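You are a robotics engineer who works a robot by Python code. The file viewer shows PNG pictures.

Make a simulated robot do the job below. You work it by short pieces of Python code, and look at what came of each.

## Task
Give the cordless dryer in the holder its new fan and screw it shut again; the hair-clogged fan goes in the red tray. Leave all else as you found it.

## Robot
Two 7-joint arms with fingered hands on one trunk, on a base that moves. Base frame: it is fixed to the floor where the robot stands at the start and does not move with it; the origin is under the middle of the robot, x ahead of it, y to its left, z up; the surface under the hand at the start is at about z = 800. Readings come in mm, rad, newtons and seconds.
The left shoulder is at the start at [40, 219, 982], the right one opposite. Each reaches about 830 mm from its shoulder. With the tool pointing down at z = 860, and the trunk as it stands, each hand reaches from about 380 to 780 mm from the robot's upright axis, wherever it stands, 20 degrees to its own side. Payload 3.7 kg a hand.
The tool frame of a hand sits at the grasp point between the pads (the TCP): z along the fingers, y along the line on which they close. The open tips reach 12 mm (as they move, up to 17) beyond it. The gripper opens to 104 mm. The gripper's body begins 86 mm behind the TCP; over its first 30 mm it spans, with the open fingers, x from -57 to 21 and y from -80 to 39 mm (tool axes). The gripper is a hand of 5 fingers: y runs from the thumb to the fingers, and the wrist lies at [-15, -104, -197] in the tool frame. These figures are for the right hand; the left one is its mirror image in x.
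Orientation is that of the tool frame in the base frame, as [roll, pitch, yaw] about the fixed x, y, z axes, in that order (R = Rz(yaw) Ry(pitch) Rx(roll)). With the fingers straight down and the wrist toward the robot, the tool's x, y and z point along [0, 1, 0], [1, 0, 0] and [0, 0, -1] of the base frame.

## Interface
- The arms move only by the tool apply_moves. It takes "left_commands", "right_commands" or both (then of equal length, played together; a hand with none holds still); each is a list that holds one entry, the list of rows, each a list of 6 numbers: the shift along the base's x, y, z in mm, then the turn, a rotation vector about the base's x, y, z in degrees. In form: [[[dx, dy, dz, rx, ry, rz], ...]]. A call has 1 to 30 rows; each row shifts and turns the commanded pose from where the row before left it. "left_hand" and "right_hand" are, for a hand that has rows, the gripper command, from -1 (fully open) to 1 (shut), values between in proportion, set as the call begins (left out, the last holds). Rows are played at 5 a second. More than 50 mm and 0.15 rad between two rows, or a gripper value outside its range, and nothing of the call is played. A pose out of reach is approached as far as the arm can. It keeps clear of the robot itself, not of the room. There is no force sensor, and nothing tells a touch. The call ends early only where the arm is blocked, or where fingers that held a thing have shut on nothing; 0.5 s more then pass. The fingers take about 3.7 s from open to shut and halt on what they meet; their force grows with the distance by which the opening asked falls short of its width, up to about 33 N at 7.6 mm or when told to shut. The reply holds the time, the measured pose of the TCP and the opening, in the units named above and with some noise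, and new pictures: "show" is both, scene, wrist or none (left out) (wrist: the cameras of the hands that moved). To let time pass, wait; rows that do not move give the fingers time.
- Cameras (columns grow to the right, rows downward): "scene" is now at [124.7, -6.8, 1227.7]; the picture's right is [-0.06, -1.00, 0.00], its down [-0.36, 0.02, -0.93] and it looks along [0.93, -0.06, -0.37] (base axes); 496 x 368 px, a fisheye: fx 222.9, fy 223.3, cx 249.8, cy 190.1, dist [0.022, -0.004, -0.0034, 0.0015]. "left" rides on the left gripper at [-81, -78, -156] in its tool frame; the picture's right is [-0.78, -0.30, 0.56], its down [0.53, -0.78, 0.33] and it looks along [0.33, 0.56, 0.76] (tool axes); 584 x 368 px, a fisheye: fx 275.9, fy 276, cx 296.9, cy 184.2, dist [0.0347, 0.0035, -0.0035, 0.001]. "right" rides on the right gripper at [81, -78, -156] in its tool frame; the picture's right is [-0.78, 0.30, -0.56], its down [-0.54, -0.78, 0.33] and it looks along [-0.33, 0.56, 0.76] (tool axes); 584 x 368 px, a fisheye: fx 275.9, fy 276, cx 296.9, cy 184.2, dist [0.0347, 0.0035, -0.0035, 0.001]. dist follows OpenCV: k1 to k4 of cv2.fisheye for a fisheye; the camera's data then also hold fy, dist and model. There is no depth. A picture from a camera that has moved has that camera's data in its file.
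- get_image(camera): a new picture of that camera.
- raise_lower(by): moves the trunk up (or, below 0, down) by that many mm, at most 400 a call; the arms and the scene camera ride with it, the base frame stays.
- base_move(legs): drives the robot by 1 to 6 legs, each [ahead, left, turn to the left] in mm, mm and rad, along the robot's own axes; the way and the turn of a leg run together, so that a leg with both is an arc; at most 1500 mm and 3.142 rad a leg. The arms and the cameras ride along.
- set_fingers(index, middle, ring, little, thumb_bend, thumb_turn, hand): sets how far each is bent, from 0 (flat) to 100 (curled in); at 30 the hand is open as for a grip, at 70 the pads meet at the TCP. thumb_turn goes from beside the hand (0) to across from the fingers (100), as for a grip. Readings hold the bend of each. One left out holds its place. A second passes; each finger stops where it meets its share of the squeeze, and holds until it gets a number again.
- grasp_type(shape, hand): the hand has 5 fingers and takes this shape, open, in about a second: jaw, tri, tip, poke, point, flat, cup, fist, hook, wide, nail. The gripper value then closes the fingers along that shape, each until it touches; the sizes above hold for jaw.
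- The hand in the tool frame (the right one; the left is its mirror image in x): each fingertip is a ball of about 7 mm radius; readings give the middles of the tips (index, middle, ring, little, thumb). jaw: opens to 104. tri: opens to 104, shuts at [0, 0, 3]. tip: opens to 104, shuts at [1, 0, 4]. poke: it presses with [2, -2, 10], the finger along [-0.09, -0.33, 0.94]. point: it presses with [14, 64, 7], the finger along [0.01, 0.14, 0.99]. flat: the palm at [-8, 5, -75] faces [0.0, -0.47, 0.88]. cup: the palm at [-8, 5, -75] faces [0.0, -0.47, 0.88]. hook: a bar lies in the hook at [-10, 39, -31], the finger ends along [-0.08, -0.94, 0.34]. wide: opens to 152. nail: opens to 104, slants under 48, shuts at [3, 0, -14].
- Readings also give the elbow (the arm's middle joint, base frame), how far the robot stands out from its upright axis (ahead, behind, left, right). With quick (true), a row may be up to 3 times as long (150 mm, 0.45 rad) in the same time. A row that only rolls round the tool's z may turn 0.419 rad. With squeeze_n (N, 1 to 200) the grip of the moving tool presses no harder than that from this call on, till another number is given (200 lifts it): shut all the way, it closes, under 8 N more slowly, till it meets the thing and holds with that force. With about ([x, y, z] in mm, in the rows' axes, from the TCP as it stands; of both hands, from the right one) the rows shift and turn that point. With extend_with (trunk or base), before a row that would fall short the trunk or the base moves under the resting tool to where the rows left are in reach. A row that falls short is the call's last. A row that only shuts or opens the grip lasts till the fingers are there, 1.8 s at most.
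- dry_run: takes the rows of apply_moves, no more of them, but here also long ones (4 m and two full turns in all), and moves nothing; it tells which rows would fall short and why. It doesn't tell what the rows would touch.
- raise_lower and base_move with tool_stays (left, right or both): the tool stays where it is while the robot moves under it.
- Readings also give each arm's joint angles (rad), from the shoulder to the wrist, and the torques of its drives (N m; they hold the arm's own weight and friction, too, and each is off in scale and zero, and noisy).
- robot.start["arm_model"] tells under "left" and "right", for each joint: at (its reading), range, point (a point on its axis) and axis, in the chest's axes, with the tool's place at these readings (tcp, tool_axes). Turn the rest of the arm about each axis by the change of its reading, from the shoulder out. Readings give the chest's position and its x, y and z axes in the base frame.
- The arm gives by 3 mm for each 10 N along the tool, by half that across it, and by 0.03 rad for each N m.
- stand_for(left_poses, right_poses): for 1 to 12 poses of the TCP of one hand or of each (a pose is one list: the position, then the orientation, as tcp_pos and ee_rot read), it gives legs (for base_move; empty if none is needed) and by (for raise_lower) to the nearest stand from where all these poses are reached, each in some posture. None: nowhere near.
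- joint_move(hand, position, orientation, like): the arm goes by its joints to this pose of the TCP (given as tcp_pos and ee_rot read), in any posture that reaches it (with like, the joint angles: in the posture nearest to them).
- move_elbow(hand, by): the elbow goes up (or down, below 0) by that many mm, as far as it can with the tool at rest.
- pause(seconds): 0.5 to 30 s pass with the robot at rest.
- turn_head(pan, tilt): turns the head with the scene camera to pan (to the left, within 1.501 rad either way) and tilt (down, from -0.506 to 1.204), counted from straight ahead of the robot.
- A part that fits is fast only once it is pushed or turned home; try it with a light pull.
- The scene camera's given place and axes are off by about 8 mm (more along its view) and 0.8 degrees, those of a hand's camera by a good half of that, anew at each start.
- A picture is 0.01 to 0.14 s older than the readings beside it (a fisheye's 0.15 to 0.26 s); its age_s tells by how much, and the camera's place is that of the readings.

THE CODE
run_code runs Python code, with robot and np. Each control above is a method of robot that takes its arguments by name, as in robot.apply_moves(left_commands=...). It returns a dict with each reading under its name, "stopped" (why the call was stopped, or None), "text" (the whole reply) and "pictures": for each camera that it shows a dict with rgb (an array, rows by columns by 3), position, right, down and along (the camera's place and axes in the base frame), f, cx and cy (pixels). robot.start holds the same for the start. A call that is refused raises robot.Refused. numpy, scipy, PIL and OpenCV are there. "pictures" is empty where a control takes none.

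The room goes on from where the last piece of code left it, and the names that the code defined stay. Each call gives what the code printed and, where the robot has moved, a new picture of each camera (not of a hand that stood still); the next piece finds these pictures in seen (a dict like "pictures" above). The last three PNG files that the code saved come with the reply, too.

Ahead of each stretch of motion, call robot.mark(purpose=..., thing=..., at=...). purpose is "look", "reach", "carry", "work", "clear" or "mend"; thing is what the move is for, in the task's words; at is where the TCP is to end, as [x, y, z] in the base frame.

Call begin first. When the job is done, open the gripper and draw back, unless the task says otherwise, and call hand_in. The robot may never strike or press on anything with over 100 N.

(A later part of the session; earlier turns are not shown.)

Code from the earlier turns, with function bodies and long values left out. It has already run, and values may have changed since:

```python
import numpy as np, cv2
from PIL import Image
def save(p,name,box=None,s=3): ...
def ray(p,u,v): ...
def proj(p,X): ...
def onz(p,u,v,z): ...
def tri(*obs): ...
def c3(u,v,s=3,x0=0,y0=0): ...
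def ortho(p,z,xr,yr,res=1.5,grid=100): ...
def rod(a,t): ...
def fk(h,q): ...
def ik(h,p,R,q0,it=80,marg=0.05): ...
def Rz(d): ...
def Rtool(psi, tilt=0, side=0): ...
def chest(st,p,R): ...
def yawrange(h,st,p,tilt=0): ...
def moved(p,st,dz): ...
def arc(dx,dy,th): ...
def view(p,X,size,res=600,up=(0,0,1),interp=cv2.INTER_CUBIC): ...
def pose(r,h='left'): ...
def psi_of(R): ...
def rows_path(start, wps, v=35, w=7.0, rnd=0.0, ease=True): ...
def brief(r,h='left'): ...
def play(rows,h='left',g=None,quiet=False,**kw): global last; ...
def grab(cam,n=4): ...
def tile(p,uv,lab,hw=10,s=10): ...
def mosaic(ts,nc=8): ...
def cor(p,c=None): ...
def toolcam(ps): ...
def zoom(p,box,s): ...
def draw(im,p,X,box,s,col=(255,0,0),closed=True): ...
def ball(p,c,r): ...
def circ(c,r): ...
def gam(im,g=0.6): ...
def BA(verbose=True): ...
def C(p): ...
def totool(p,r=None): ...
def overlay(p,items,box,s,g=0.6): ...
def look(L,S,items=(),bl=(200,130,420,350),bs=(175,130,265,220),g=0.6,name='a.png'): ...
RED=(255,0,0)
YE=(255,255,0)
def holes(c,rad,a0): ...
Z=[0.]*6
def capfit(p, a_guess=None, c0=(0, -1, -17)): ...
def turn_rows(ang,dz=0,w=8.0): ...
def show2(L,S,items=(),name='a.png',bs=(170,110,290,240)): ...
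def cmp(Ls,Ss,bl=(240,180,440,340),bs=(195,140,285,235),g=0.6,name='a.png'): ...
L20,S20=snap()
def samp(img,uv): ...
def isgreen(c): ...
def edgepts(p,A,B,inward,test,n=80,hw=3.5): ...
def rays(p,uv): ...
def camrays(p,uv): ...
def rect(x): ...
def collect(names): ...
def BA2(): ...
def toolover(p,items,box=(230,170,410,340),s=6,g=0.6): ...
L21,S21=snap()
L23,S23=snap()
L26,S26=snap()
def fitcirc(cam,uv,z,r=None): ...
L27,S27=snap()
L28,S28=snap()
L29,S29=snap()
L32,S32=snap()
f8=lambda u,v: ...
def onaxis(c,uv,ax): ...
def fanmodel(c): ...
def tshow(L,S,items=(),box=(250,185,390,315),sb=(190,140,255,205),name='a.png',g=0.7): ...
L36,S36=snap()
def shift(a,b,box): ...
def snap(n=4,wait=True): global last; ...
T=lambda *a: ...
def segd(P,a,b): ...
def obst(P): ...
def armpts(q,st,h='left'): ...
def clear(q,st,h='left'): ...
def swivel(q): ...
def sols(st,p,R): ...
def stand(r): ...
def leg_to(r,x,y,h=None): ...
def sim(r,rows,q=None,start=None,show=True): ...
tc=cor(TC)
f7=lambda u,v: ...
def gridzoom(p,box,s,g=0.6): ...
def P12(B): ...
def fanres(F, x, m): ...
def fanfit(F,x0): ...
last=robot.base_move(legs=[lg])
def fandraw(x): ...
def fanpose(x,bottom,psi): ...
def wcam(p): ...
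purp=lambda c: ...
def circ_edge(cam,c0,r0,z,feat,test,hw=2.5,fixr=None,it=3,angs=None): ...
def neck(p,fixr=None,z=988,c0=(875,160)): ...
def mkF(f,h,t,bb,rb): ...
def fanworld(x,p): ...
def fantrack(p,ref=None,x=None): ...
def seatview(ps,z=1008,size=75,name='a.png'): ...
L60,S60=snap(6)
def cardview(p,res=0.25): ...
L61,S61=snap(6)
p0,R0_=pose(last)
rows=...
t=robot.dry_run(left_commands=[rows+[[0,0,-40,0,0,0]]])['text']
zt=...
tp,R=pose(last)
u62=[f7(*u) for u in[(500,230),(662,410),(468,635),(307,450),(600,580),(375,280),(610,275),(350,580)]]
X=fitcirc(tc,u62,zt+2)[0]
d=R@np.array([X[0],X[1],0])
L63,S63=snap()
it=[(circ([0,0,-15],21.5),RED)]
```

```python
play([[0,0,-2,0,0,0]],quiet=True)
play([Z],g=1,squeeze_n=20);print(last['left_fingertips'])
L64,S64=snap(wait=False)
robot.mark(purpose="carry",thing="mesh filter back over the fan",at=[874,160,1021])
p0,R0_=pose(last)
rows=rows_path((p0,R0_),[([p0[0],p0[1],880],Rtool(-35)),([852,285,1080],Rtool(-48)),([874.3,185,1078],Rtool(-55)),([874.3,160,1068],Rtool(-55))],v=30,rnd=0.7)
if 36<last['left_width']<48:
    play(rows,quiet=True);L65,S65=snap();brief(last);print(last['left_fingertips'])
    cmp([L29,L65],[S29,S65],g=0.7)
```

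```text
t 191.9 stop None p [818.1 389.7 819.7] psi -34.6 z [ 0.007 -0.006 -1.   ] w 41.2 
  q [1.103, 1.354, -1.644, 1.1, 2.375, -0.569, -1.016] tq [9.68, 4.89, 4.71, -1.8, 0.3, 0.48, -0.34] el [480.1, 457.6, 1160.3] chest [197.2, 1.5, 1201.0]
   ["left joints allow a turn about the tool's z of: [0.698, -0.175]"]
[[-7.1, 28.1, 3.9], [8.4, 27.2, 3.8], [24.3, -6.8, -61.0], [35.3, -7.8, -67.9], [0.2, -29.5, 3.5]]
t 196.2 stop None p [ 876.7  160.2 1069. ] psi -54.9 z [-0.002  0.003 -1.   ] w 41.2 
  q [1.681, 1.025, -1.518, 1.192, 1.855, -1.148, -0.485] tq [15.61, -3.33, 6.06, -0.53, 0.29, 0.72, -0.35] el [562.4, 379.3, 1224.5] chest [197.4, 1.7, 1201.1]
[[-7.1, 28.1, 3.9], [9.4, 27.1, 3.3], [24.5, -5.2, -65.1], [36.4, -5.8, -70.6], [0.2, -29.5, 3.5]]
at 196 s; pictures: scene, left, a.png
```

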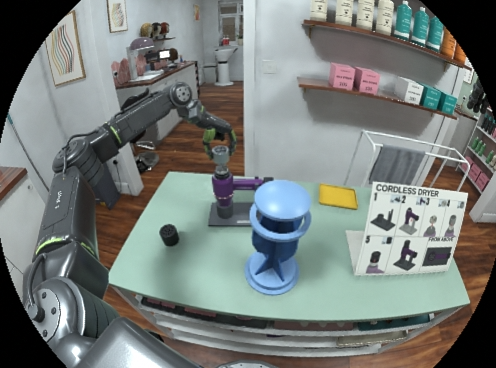

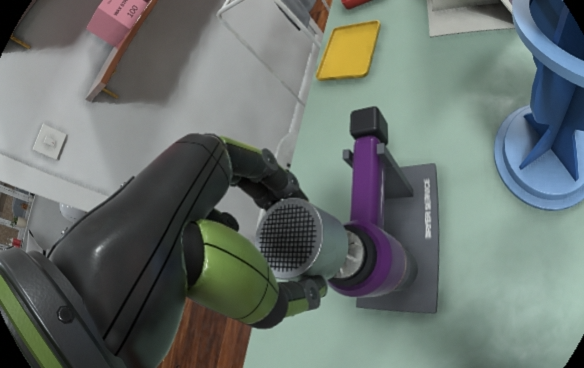

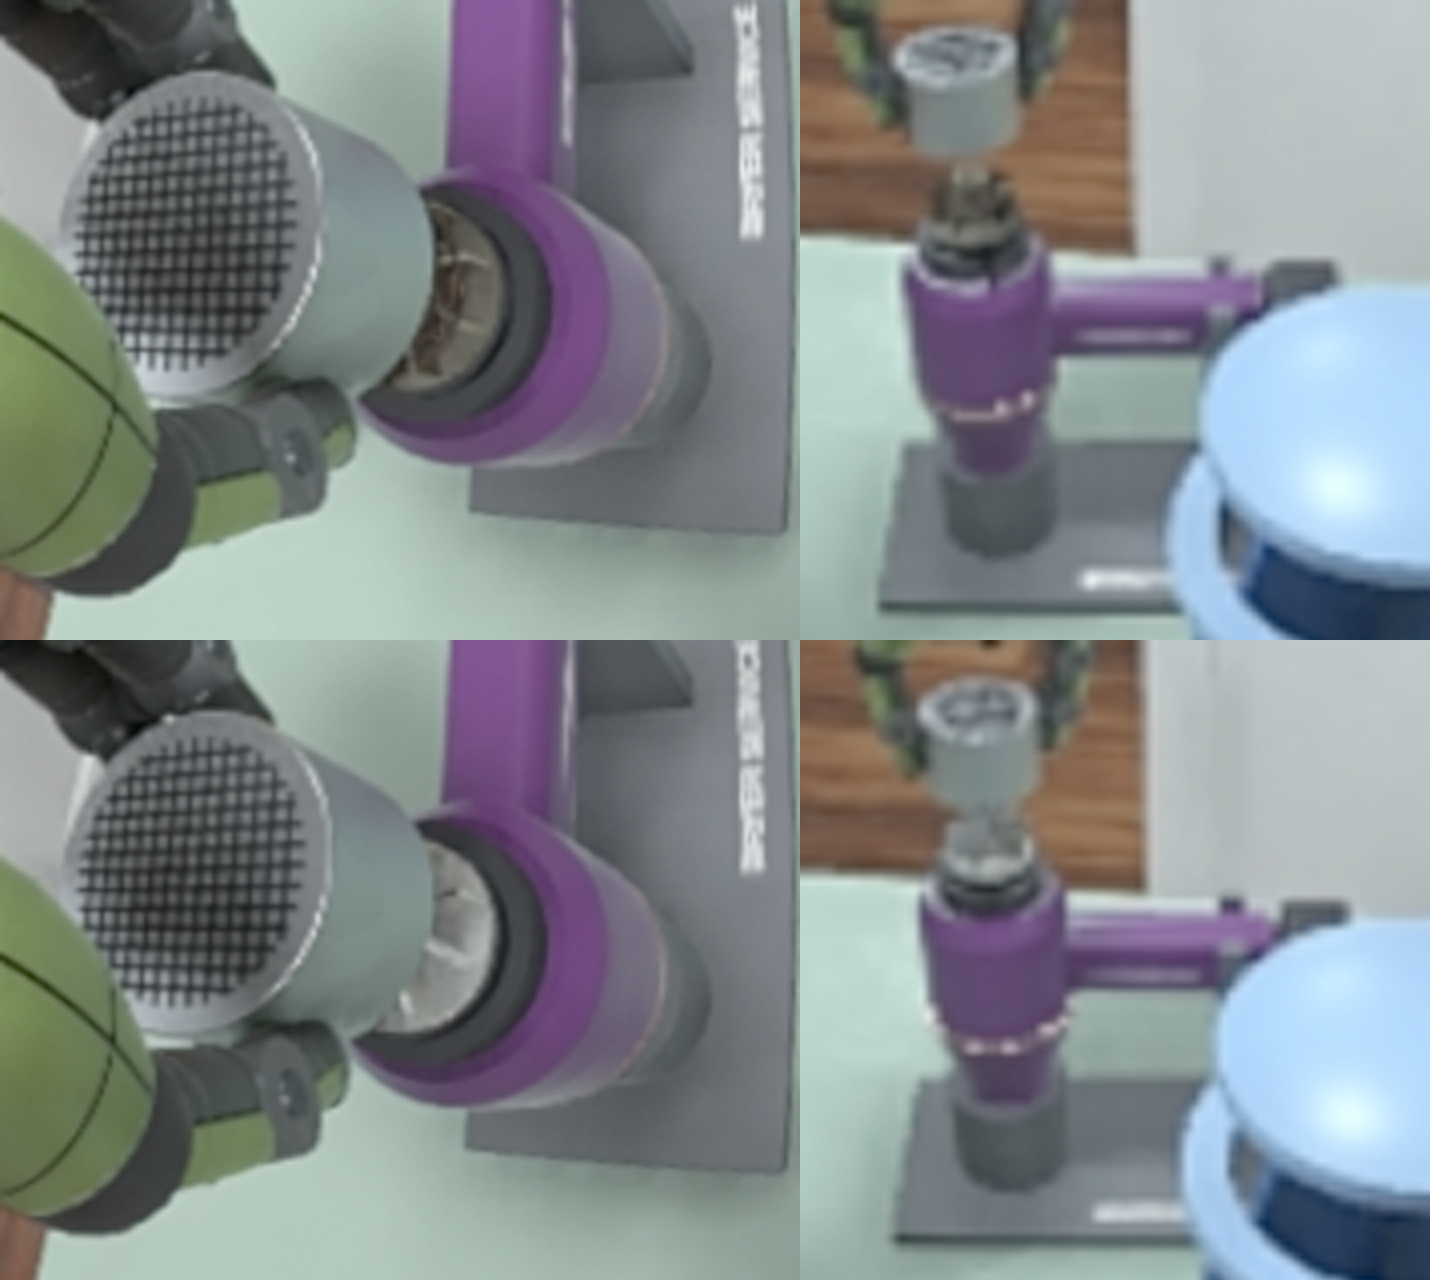

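```python
BF=(250,192,360,292)
it=[(circ([0,0,-15],21.5),RED),(circ([0,0,24],26),YE)]
Image.fromarray(np.hstack([toolover(p,it,BF,8,0.7) for p in(L27,L65)])).save('a.png')
for p in(L27,L28,L29,L65):
    nk=neck(p,26.6);tp,R=pose(p['r']);print(nk,'tool-axis at rim - neck',((tp+R@[0,0,24])[:2]-nk[0][:2]).round(2),R[:,2])
```

```text
(array([874.12, 161.79,  26.6 ]), 36, 0.06) tool-axis at rim - neck [-0.35 -0.63] [ 0.003 -0.006 -1.   ]
(array([875.2 , 160.79,  26.6 ]), 42, 0.05) tool-axis at rim - neck [-0.83 -0.53] [ 0.003 -0.006 -1.   ]
(array([874.27, 159.76,  26.6 ]), 68, 0.09) tool-axis at rim - neck [-0.53 -0.2 ] [ 0.002 -0.006 -1.   ]
(array([875.23, 161.55,  26.6 ]), 69, 0.1) tool-axis at rim - neck [ 1.42 -1.28] [-0.002  0.003 -1.   ]
at 196 s; pictures: a.png
```

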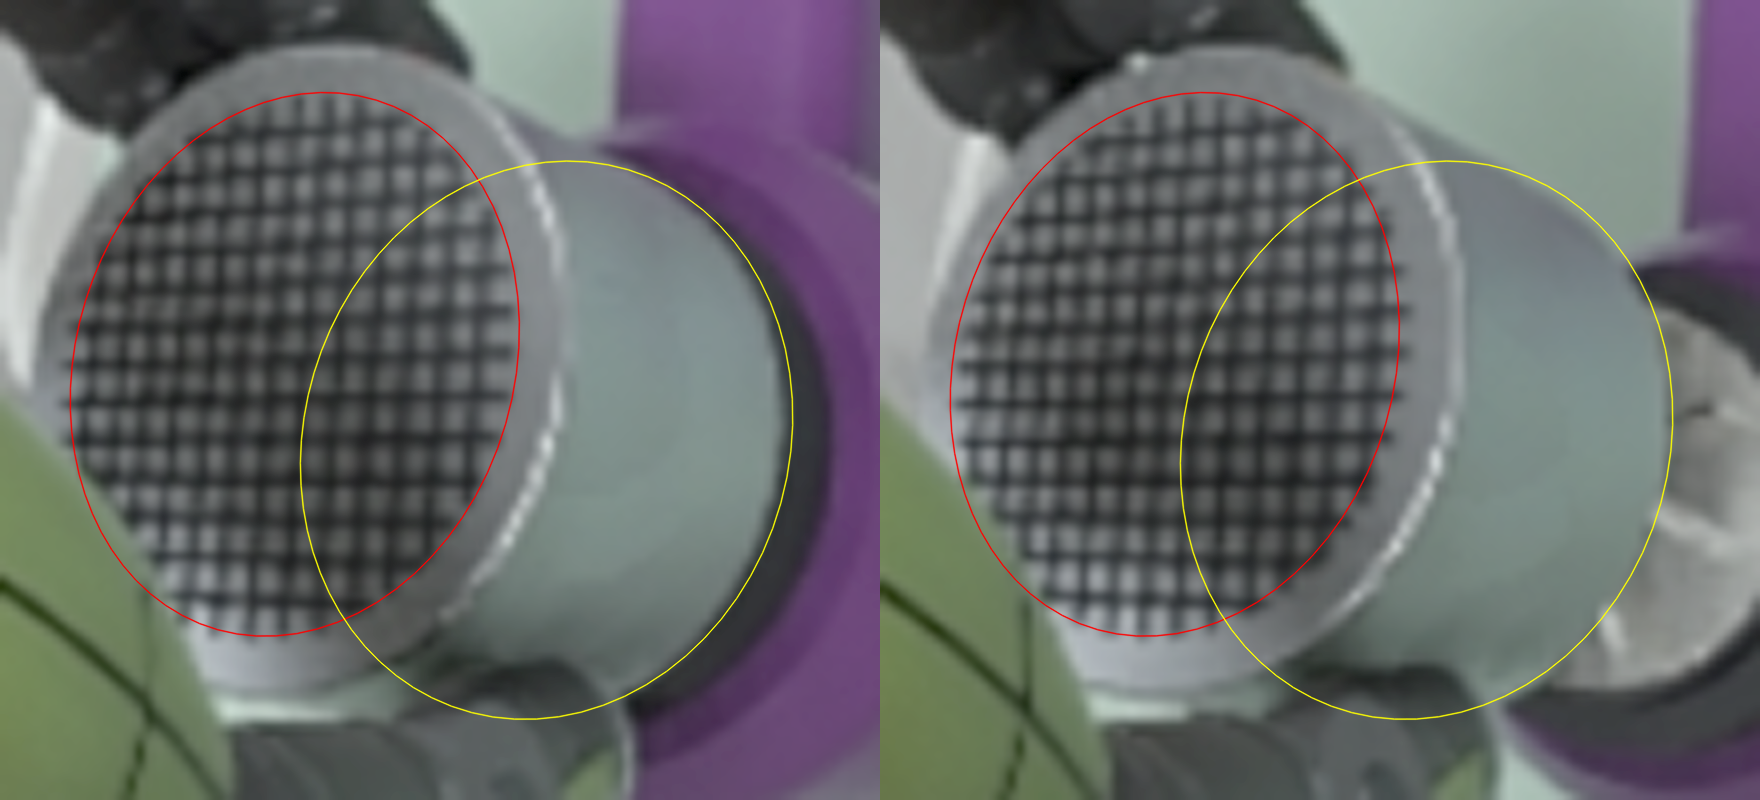

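```python
play([[-0.7,0.5,-4,0,0,0],[-0.7,0.5,-7,0,0,0]]+[[0,0,-d,0,0,0] for d in(7,5,4,4,3)],quiet=True)
L66,S66=snap();brief(last)
def off(p,z=24):
    nk=neck(p,26.6);tp,R=pose(p['r']);o=((tp+R@[0,0,z])[:2]-nk[0][:2]).round(2);print(nk,'tool-axis - neck',o);return o
off(L66);print(shift(L65,L66,(262,205,315,265)))
cmp([L28,L66],[S28,S66],g=0.7)
```

```text
t 198.6 stop None p [ 875.3  162.4 1035.3] psi -54.9 z [-0.002  0.003 -1.   ] w 40.8 
  q [1.607, 1.042, -1.517, 1.218, 1.85, -1.08, -0.499] tq [15.5, -2.78, 5.95, -0.58, 0.39, 0.77, -0.3] el [561.8, 381.5, 1211.9] chest [197.4, 1.7, 1201.1]
(array([875.27, 162.14,  26.6 ]), 53, 0.07) tool-axis - neck [-0.02  0.33]
(array([-0.023,  0.014], dtype=float32), 0.997)
at 199 s; pictures: scene, left, a.png
```

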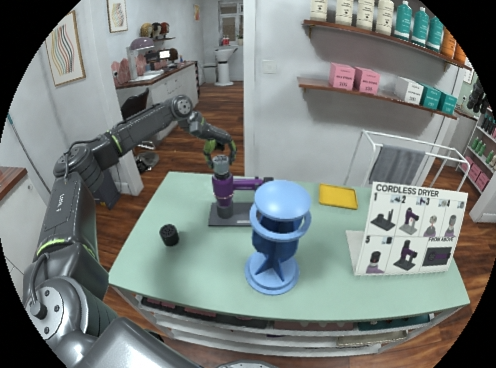

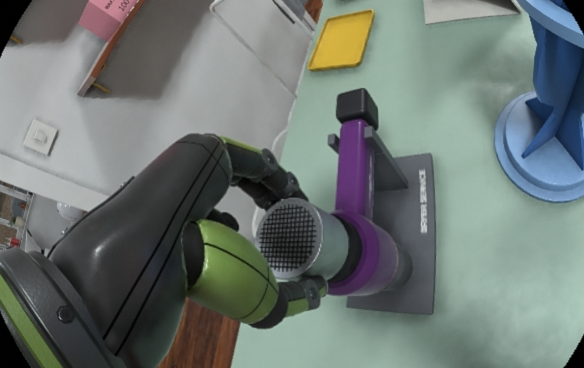

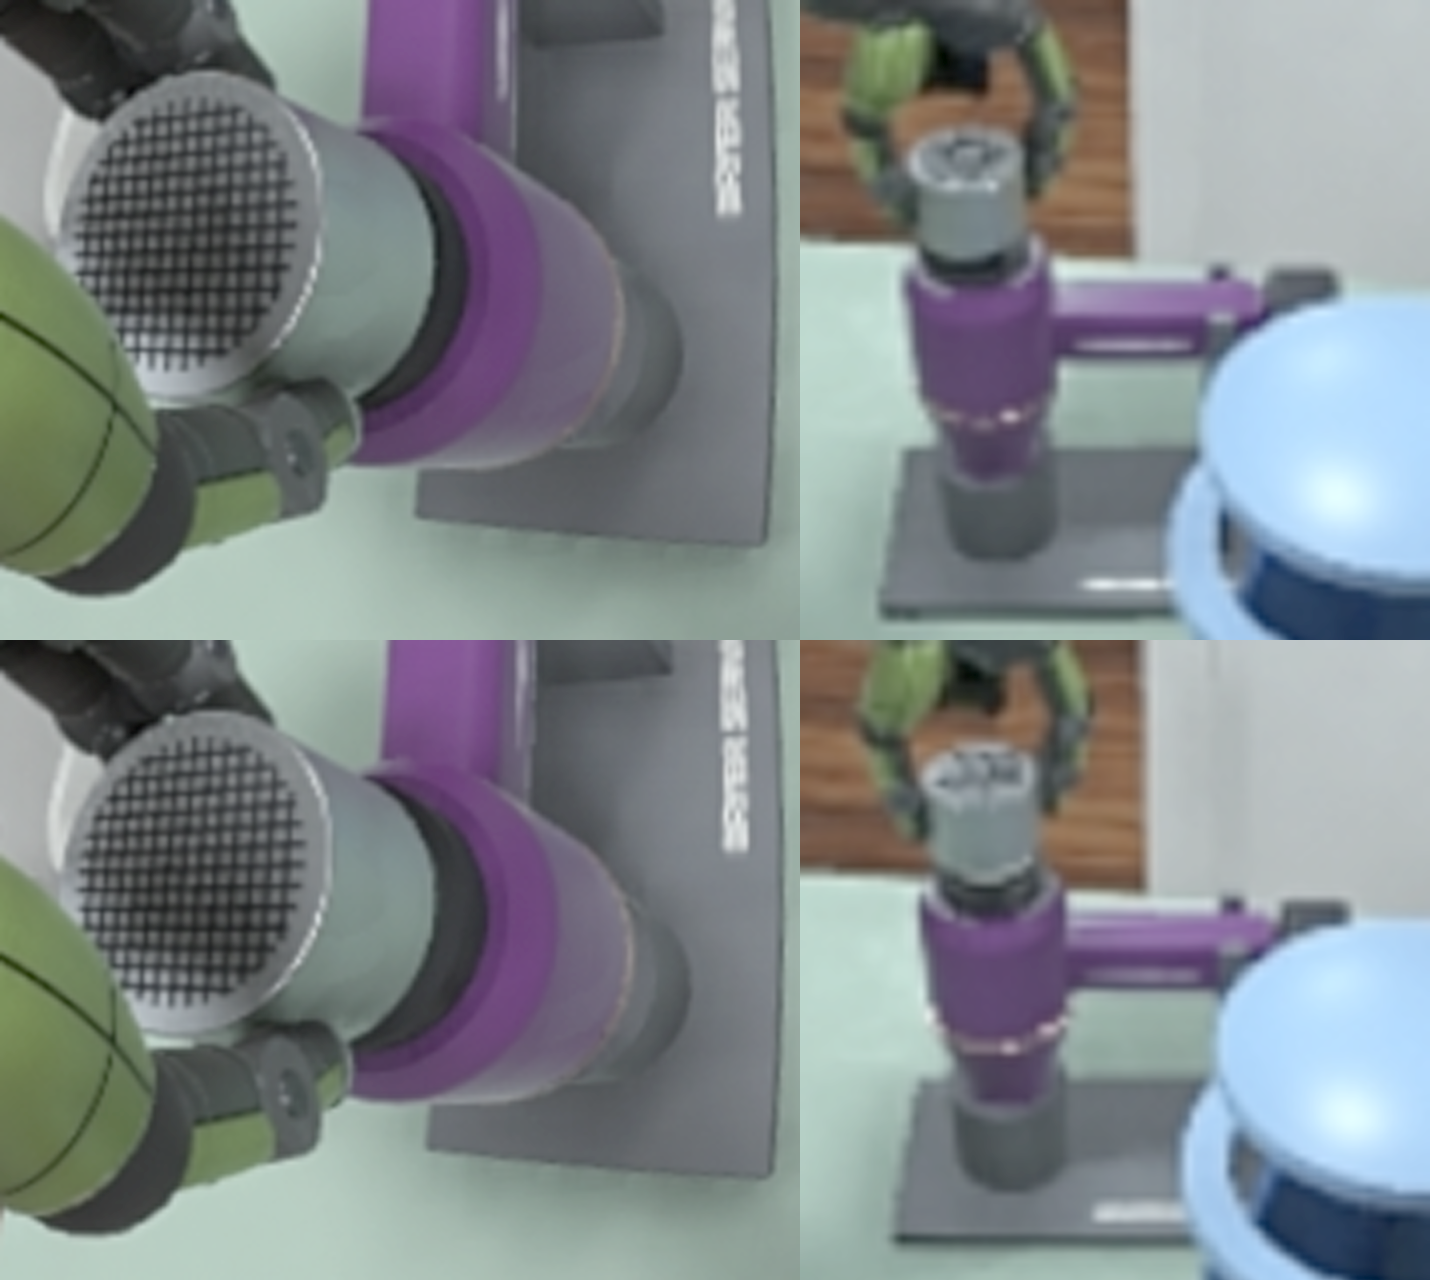

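```python
robot.mark(purpose="work",thing="seat the mesh filter on the dryer",at=[875,161,1021])
play([[0,-0.3,-2,0,0,0]]*2+[[0,0,-2.2,0,0,0]]*3)
if last['left_joint torques'][0]>13:
    play([[0,0,-2,0,0,0]]*4+[[0,0,-1.5,0,0,0]],quiet=True)
L67,S67=snap();brief(last);off(L67);print(shift(L65,L67,(262,205,315,265)))
seatview([L26,L27,L67],z=1012,size=90)
```

```text
t 200.7 stop None p [ 874.2  161.1 1023.7] psi -54.9 z [-0.002  0.003 -1.   ] w 39.5 
  q [1.585, 1.047, -1.515, 1.229, 1.847, -1.058, -0.501] tq [15.87, -2.41, 6.43, -0.69, 0.28, 0.65, -0.23] el [560.5, 381.5, 1206.7] chest [197.5, 1.7, 1201.1]
   ["left joints allow a turn about the tool's z of: [0.698, -2.793]"]
t 202.3 stop None p [ 874.8  160.8 1022.2] psi -54.8 z [ 0.003 -0.    -1.   ] w 40.3 
  q [1.571, 1.047, -1.51, 1.227, 1.847, -1.044, -0.508] tq [9.87, -3.51, 2.47, 0.35, -0.06, -0.05, -0.39] el [559.5, 383.3, 1202.5] chest [195.5, -0.7, 1200.1]
(array([875.4 , 161.44,  26.6 ]), 38, 0.03) tool-axis - neck [-0.54 -0.64]
(array([-1.09 ,  0.154], dtype=float32), 0.965)
at 202 s; pictures: scene, left, a.png
```

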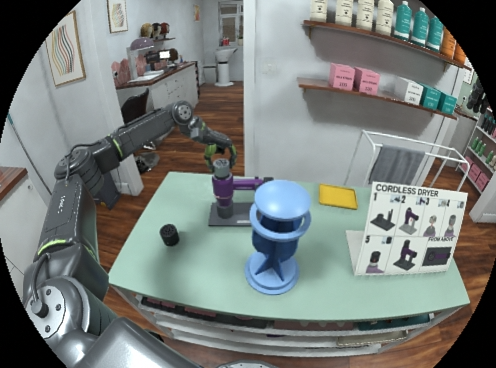

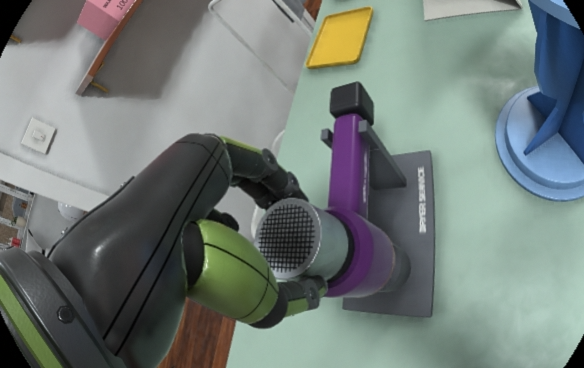

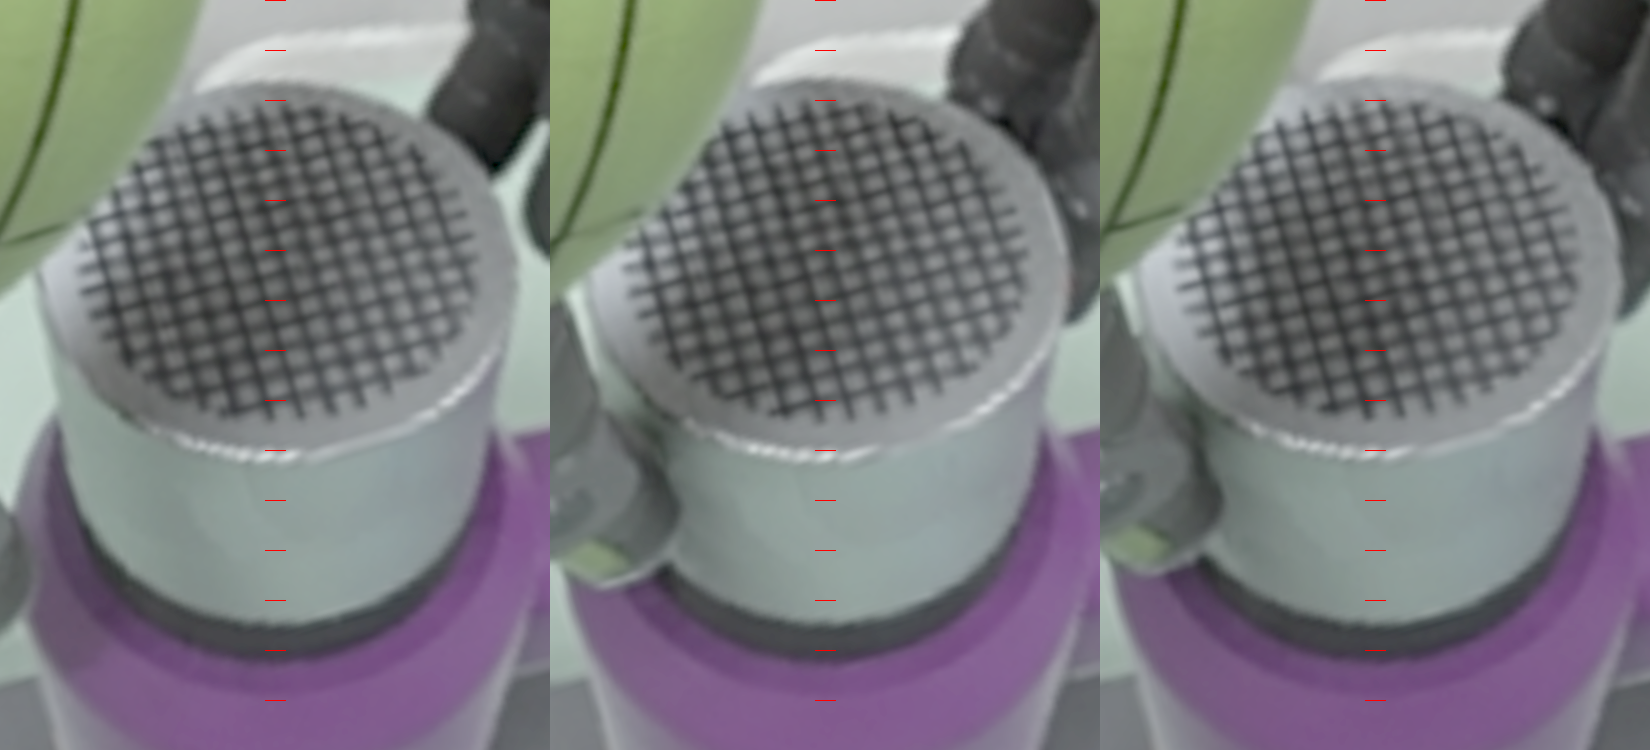

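```python
robot.mark(purpose="clear",thing="mesh filter",at=[875,161,1070])
play([[0,0,d,0,0,0] for d in(3,3.5)],quiet=True)
play([Z],g=-0.55,quiet=True)
L68,S68=snap(wait=False);brief(last)
seatview([L26,L68],z=1012,size=90,name='b.png')
cc=onz(wcam(L63),475.5,203,853);print('cap',cc)
robot.mark(purpose="reach",thing="dryer's cap",at=[730,331,836])
p0,R0_=pose(last)
rows=rows_path((p0,R0_),[([p0[0],p0[1],1072],Rtool(-55)),([805,255,1070],Rtool(-30)),([729.5,331,905],Rtool(20)),([729.5,331,878],Rtool(20))],v=30,rnd=0.7)
sim(last,rows);t=robot.dry_run(left_commands=[rows+[[0,0,-42,0,0,0]]])['text'];print(t)
if t.startswith('every'):
    play(rows,quiet=True);L69,S69=snap();brief(last)
    zt=pose(last)[0][2]-853;print(capfit(L69,c0=(0,0,zt)))
    tshow(L69,S69,[(circ([0,0,zt],18),RED),(circ([0,0,zt],0.4),RED)],sb=(130,190,195,255))
```

```text
t 204.7 stop None p [ 873.9  160.8 1021.1] psi -54.9 z [-0.003  0.004 -1.   ] w 82.3 
  q [1.574, 1.049, -1.51, 1.232, 1.843, -1.052, -0.501] tq [15.58, -2.65, 5.89, -0.22, 0.27, 0.78, -0.33] el [559.2, 380.3, 1204.9] chest [197.4, 0.6, 1201.4]
   ["left joints allow a turn about the tool's z of: [0.698, -2.793]"]
cap [727.793 330.005 853.   ]
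[(1032, -4, 'd27', ''), (1055, -5, 'd50', ''), (1071, -6, 'd66', ''), (1071, -6, 'd66', ''), (1071, -6, 'd67', ''), (1070, -6, 'd73', ''), (1062, -6, 'd76', ''), (1042, -4, 'd70', ''), (1020, -2, 'd68', ''), (998, 1, 'd73', ''), (976, 3, 'd82', ''), (954, 6, 'd97', ''), (932, 9, 'd112', ''), (910, 12, 'd126', ''), (889, 14, 'd131', ''), (878, 16, 'd131', '')] [ 1.43  1.59 -1.88  2.01  0.66 -1.    1.5 ]
every row is in reach
left fingertips at the last pose, as now bent (base frame): [[778.0, 340.0, 832.0], [772.0, 356.0, 832.0], [715.0, 352.0, 892.0], [710.0, 363.0, 899.0], [684.0, 315.0, 833.0]]
t 208.9 stop None p [727.5 331.  877.9] psi 19.5 z [ 0.001  0.001 -1.   ] w 82.3 
  q [1.372, 1.597, -1.81, 2.018, 0.665, -1.004, 1.485] tq [7.13, 0.56, 5.5, -0.04, -0.56, 0.22, -0.3] el [422.9, 489.5, 1195.6] chest [195.9, 1.3, 1199.2]
(array([ -0.7,  -0.6, 134.6]), -167)
at 209 s; pictures: scene, left, b.png, a.png
```

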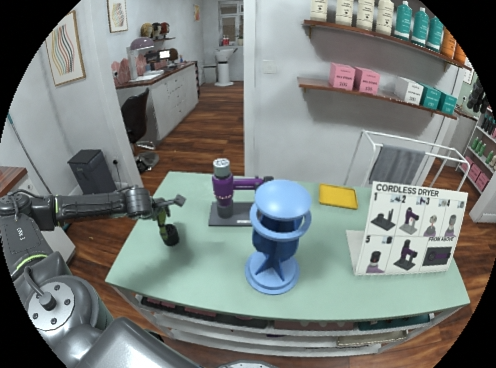

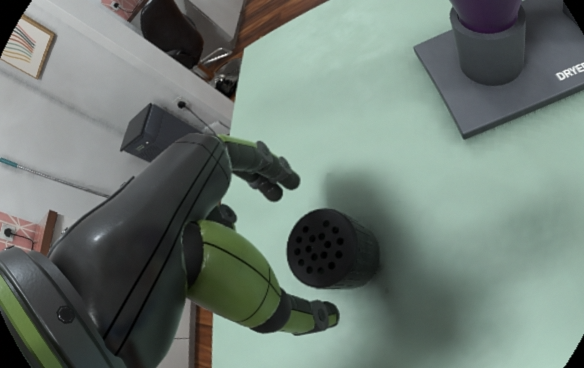

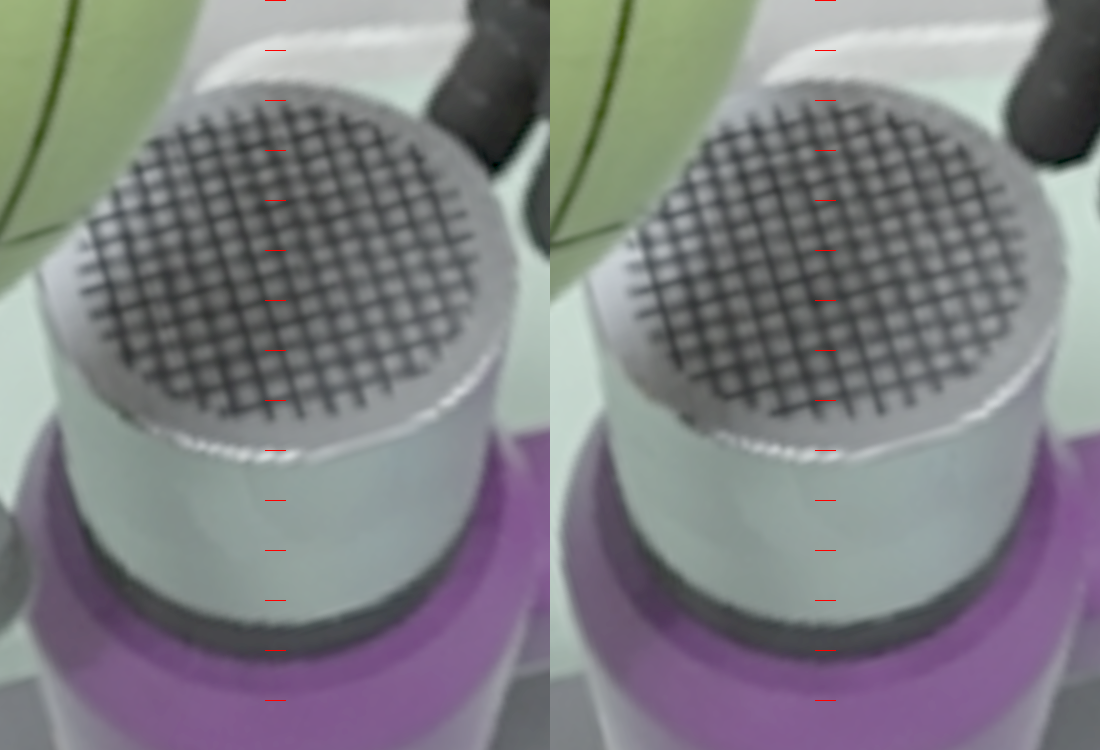

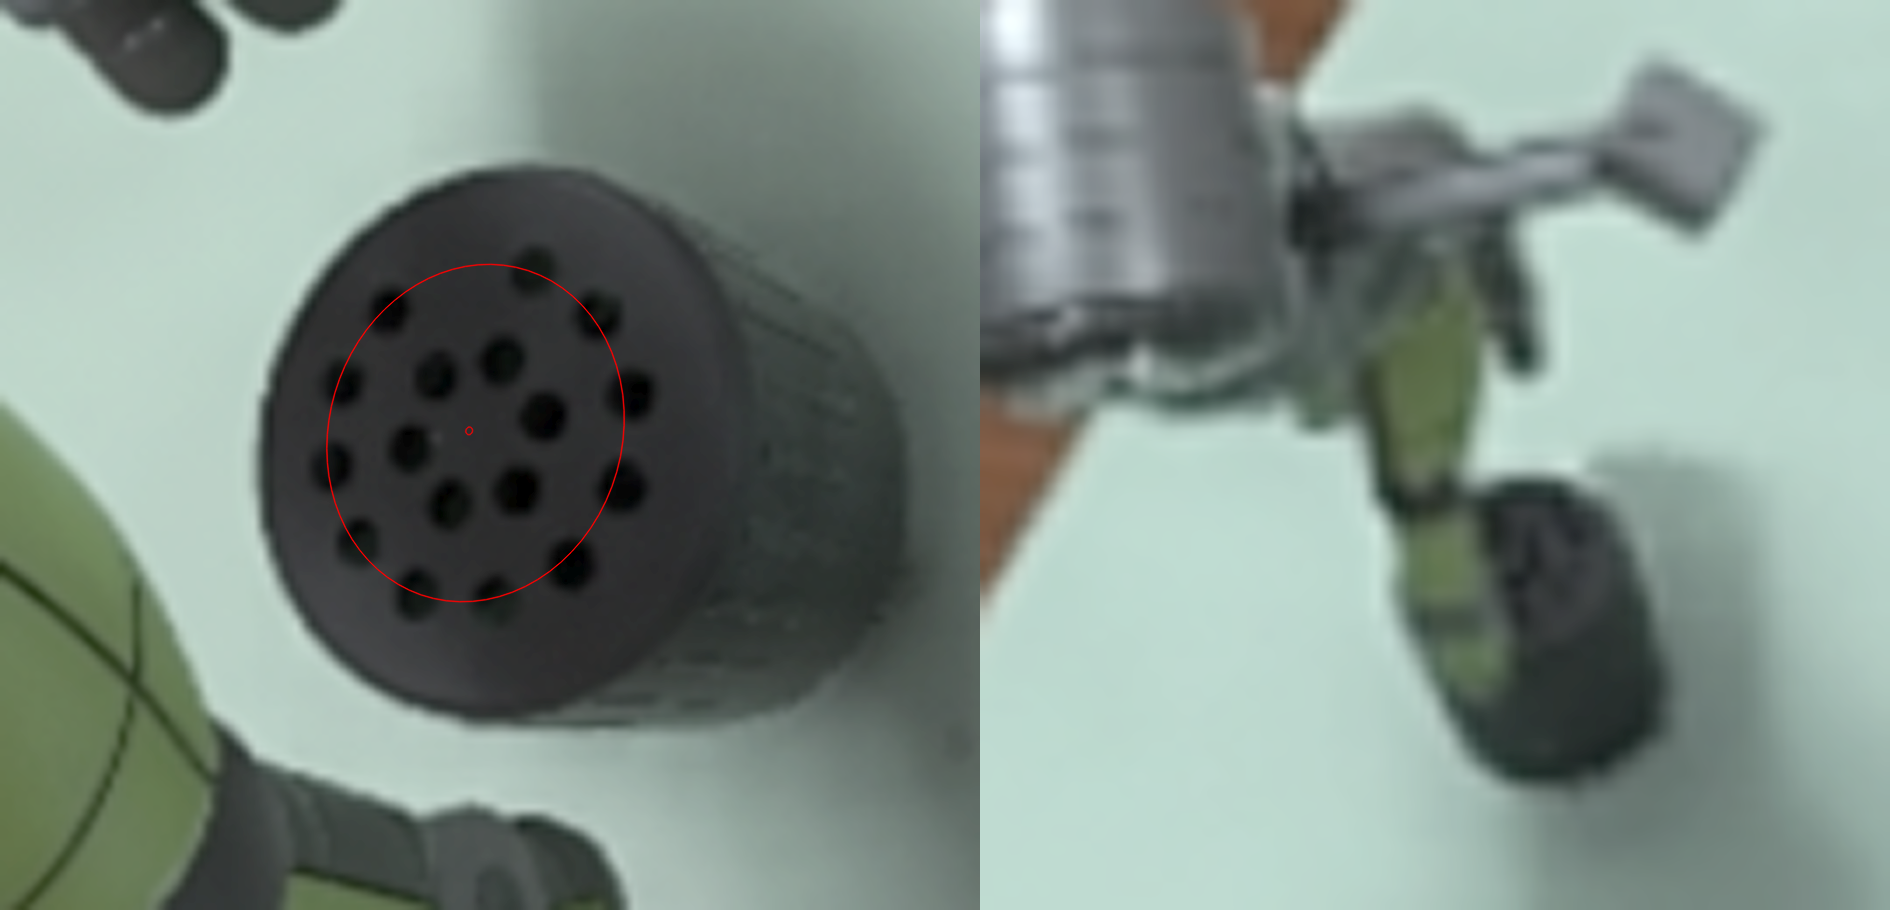

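```python
tp,R=pose(last)
play(rows_path((tp,R),[([tp[0]+1,tp[1]-1.3,863],Rtool(20)),([tp[0]+1,tp[1]-1.3,836],Rtool(20))],v=12,rnd=0.5),quiet=True)
L70,S70=snap();brief(last);c=capfit(L70,c0=(0,0,-16.5));print(c)
if abs(c[0][0]-1)<2.5 and abs(c[0][1]+1)<2.5:
    play([Z],g=1,squeeze_n=200);print(last['left_fingertips'])
    L71,S71=snap(wait=False);print(capfit(L71,c0=(0,0,-16.5)))
    p0,R0_=pose(last)
    rows=rows_path((p0,R0_),[([p0[0],p0[1],900],Rtool(22)),([810,245,1095],Rtool(60)),([866,170,1095],Rtool(82)),([874.5,160,1086],Rtool(88))],v=30,rnd=0.7)
    sim(last,rows);print(len(rows))
    print(robot.dry_run(left_commands=[rows+[[0,0,-30,0,0,6],[0,0,-25,0,0,6]]+[[0,0,0,0,0,-24]]*8])['text'])
    cmp([L23,L71],[S23,S71],bs=(130,200,220,295))
```

```text
t 210.8 stop None p [730.2 329.6 834.9] psi 20.2 z [ 0.  0. -1.] w 82.3 
  q [1.288, 1.522, -1.861, 1.944, 0.555, -0.934, 1.623] tq [7.97, 1.86, 5.37, -0.19, -0.59, 0.1, -0.24] el [441.1, 478.7, 1186.3] chest [195.9, 1.2, 1199.2]
(array([ 3. , -0.4, 15. ]), -102)
t 212.9 stop None p [730.2 329.6 835. ] psi 20.2 z [ 0.  0. -1.] w 43.7 
  q [1.288, 1.522, -1.861, 1.944, 0.555, -0.934, 1.623] tq [7.78, 1.6, 5.41, -0.36, -0.5, 0.14, -0.28] el [441.1, 478.7, 1186.3] chest [196.0, 1.2, 1199.2]
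   ["left joints allow a turn about the tool's z of: [0.524, -2.094]"]
[[-9.2, 30.0, 3.2], [9.6, 31.4, 4.2], [24.6, -6.8, -61.6], [36.1, -7.4, -67.1], [-1.3, -34.9, 2.6]]
(array([  2.7,  -1.6, 343.5]), -93)
[(846, 19, 'd130', ''), (869, 16, 'd128', ''), (897, 13, 'd126', ''), (923, 9, 'd115', ''), (947, 6, 'd104', ''), (972, 3, 'd91', ''), (997, 1, 'd82', ''), (1021, -1, 'd79', ''), (1046, -3, 'd82', ''), (1070, -4, 'd92', ''), (1090, -5, 'd100', ''), (1095, -2, 'd96', ''), (1095, 2, 'd91', ''), (1094, 5, 'd89', ''), (1090, 7, 'd85', ''), (1086, 8, 'd81', '')] [ 1.78  0.49 -1.74  0.84  1.19 -2.01  2.07]
16
every row is in reach
left fingertips at the last pose, as now bent (base frame): [[865.0, 130.0, 1028.0], [884.0, 129.0, 1028.0], [901.0, 166.0, 1093.0], [912.0, 166.0, 1099.0], [876.0, 195.0, 1029.0]]
at 213 s; pictures: scene, left, a.png
```

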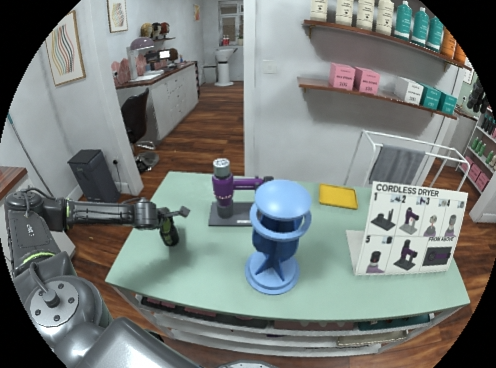

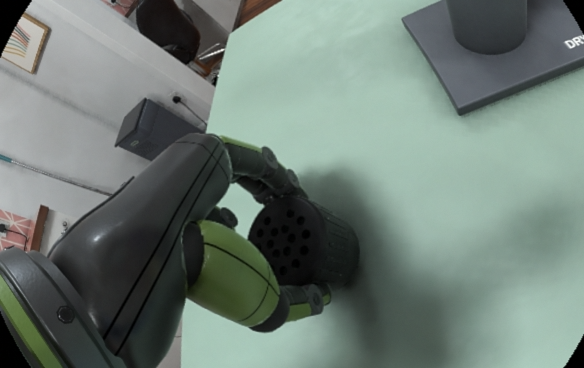

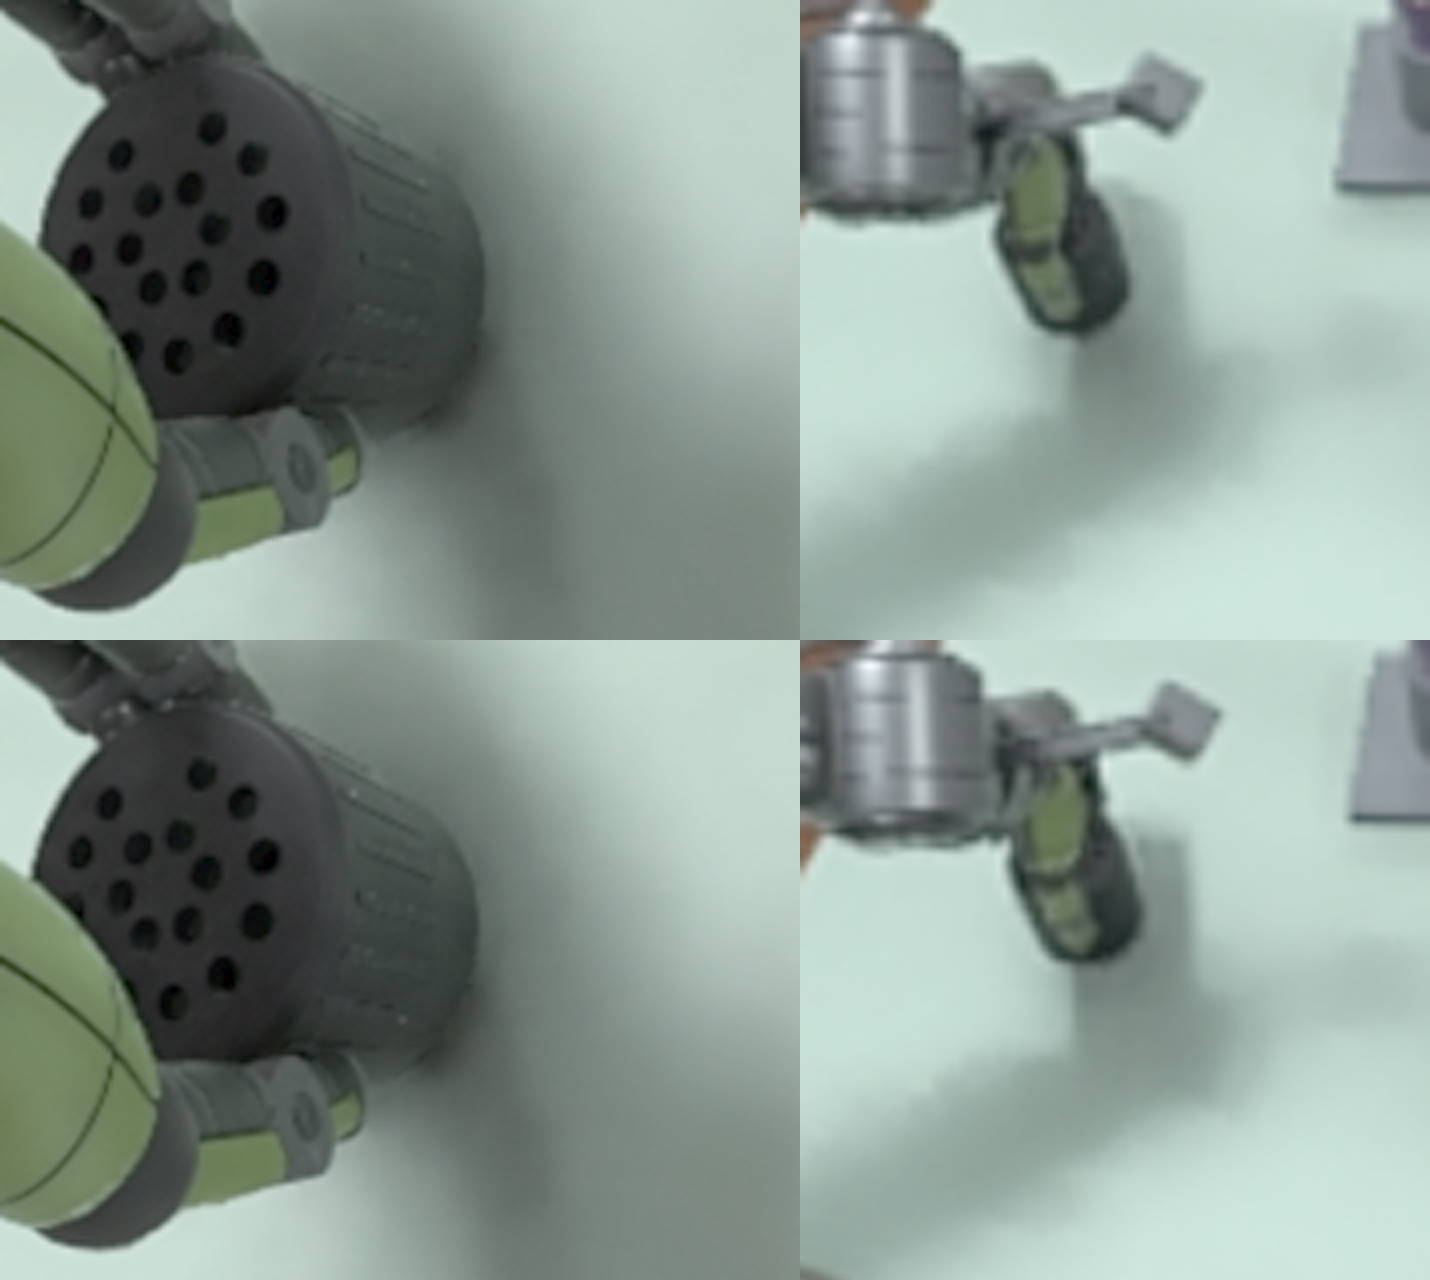

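```python
robot.mark(purpose="carry",thing="cap back onto the dryer",at=[874,160,1030])
rows=rows_path((p0,R0_),[([p0[0],p0[1],900],Rtool(22)),([805,250,1095],Rtool(58)),([866,170,1095],Rtool(77)),([874.5,160,1086],Rtool(80))],v=30,rnd=0.7)
play(rows,quiet=True);L72,S72=snap();brief(last);print(last['left_fingertips'])
for p in(L20,L21,L72):
    try:off(p,36)
    except Exception as e:print(e)
BC=(240,185,390,305)
it=[(circ([0.8,-1.3,-16.5],18),RED),(circ([0.8,-1.3,37],29.5),YE)]
Image.fromarray(np.hstack([toolover(p,it,BC,6,0.5) for p in(L21,L72)])).save('a.png')
cmp([L21,L72],[S21,S72],bs=(195,125,285,220),name='b.png')
```

```text
t 217.8 stop None p [ 875.3  159.8 1086.8] psi 79.7 z [-0.004  0.005 -1.   ] w 42.7 
  q [1.874, 0.55, -1.899, 0.99, 1.306, -1.906, 2.032] tq [18.86, -4.25, 3.71, -2.06, -0.69, -0.18, -0.23] el [611.8, 245.0, 1277.6] chest [198.0, 0.3, 1199.6]
[[-9.2, 30.0, 3.2], [9.0, 31.8, 3.6], [24.5, -5.5, -65.2], [36.4, -5.9, -70.1], [0.0, -35.4, 2.9]]
(array([871.7 , 158.16,  26.6 ]), 52, 0.1) tool-axis - neck [1.92 1.79]
(array([874.1 , 158.45,  26.6 ]), 32, 0.09) tool-axis - neck [0.95 1.05]
(array([873.55, 158.12,  26.6 ]), 33, 0.07) tool-axis - neck [1.6  1.87]
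at 218 s; pictures: scene, left, a.png, b.png
```

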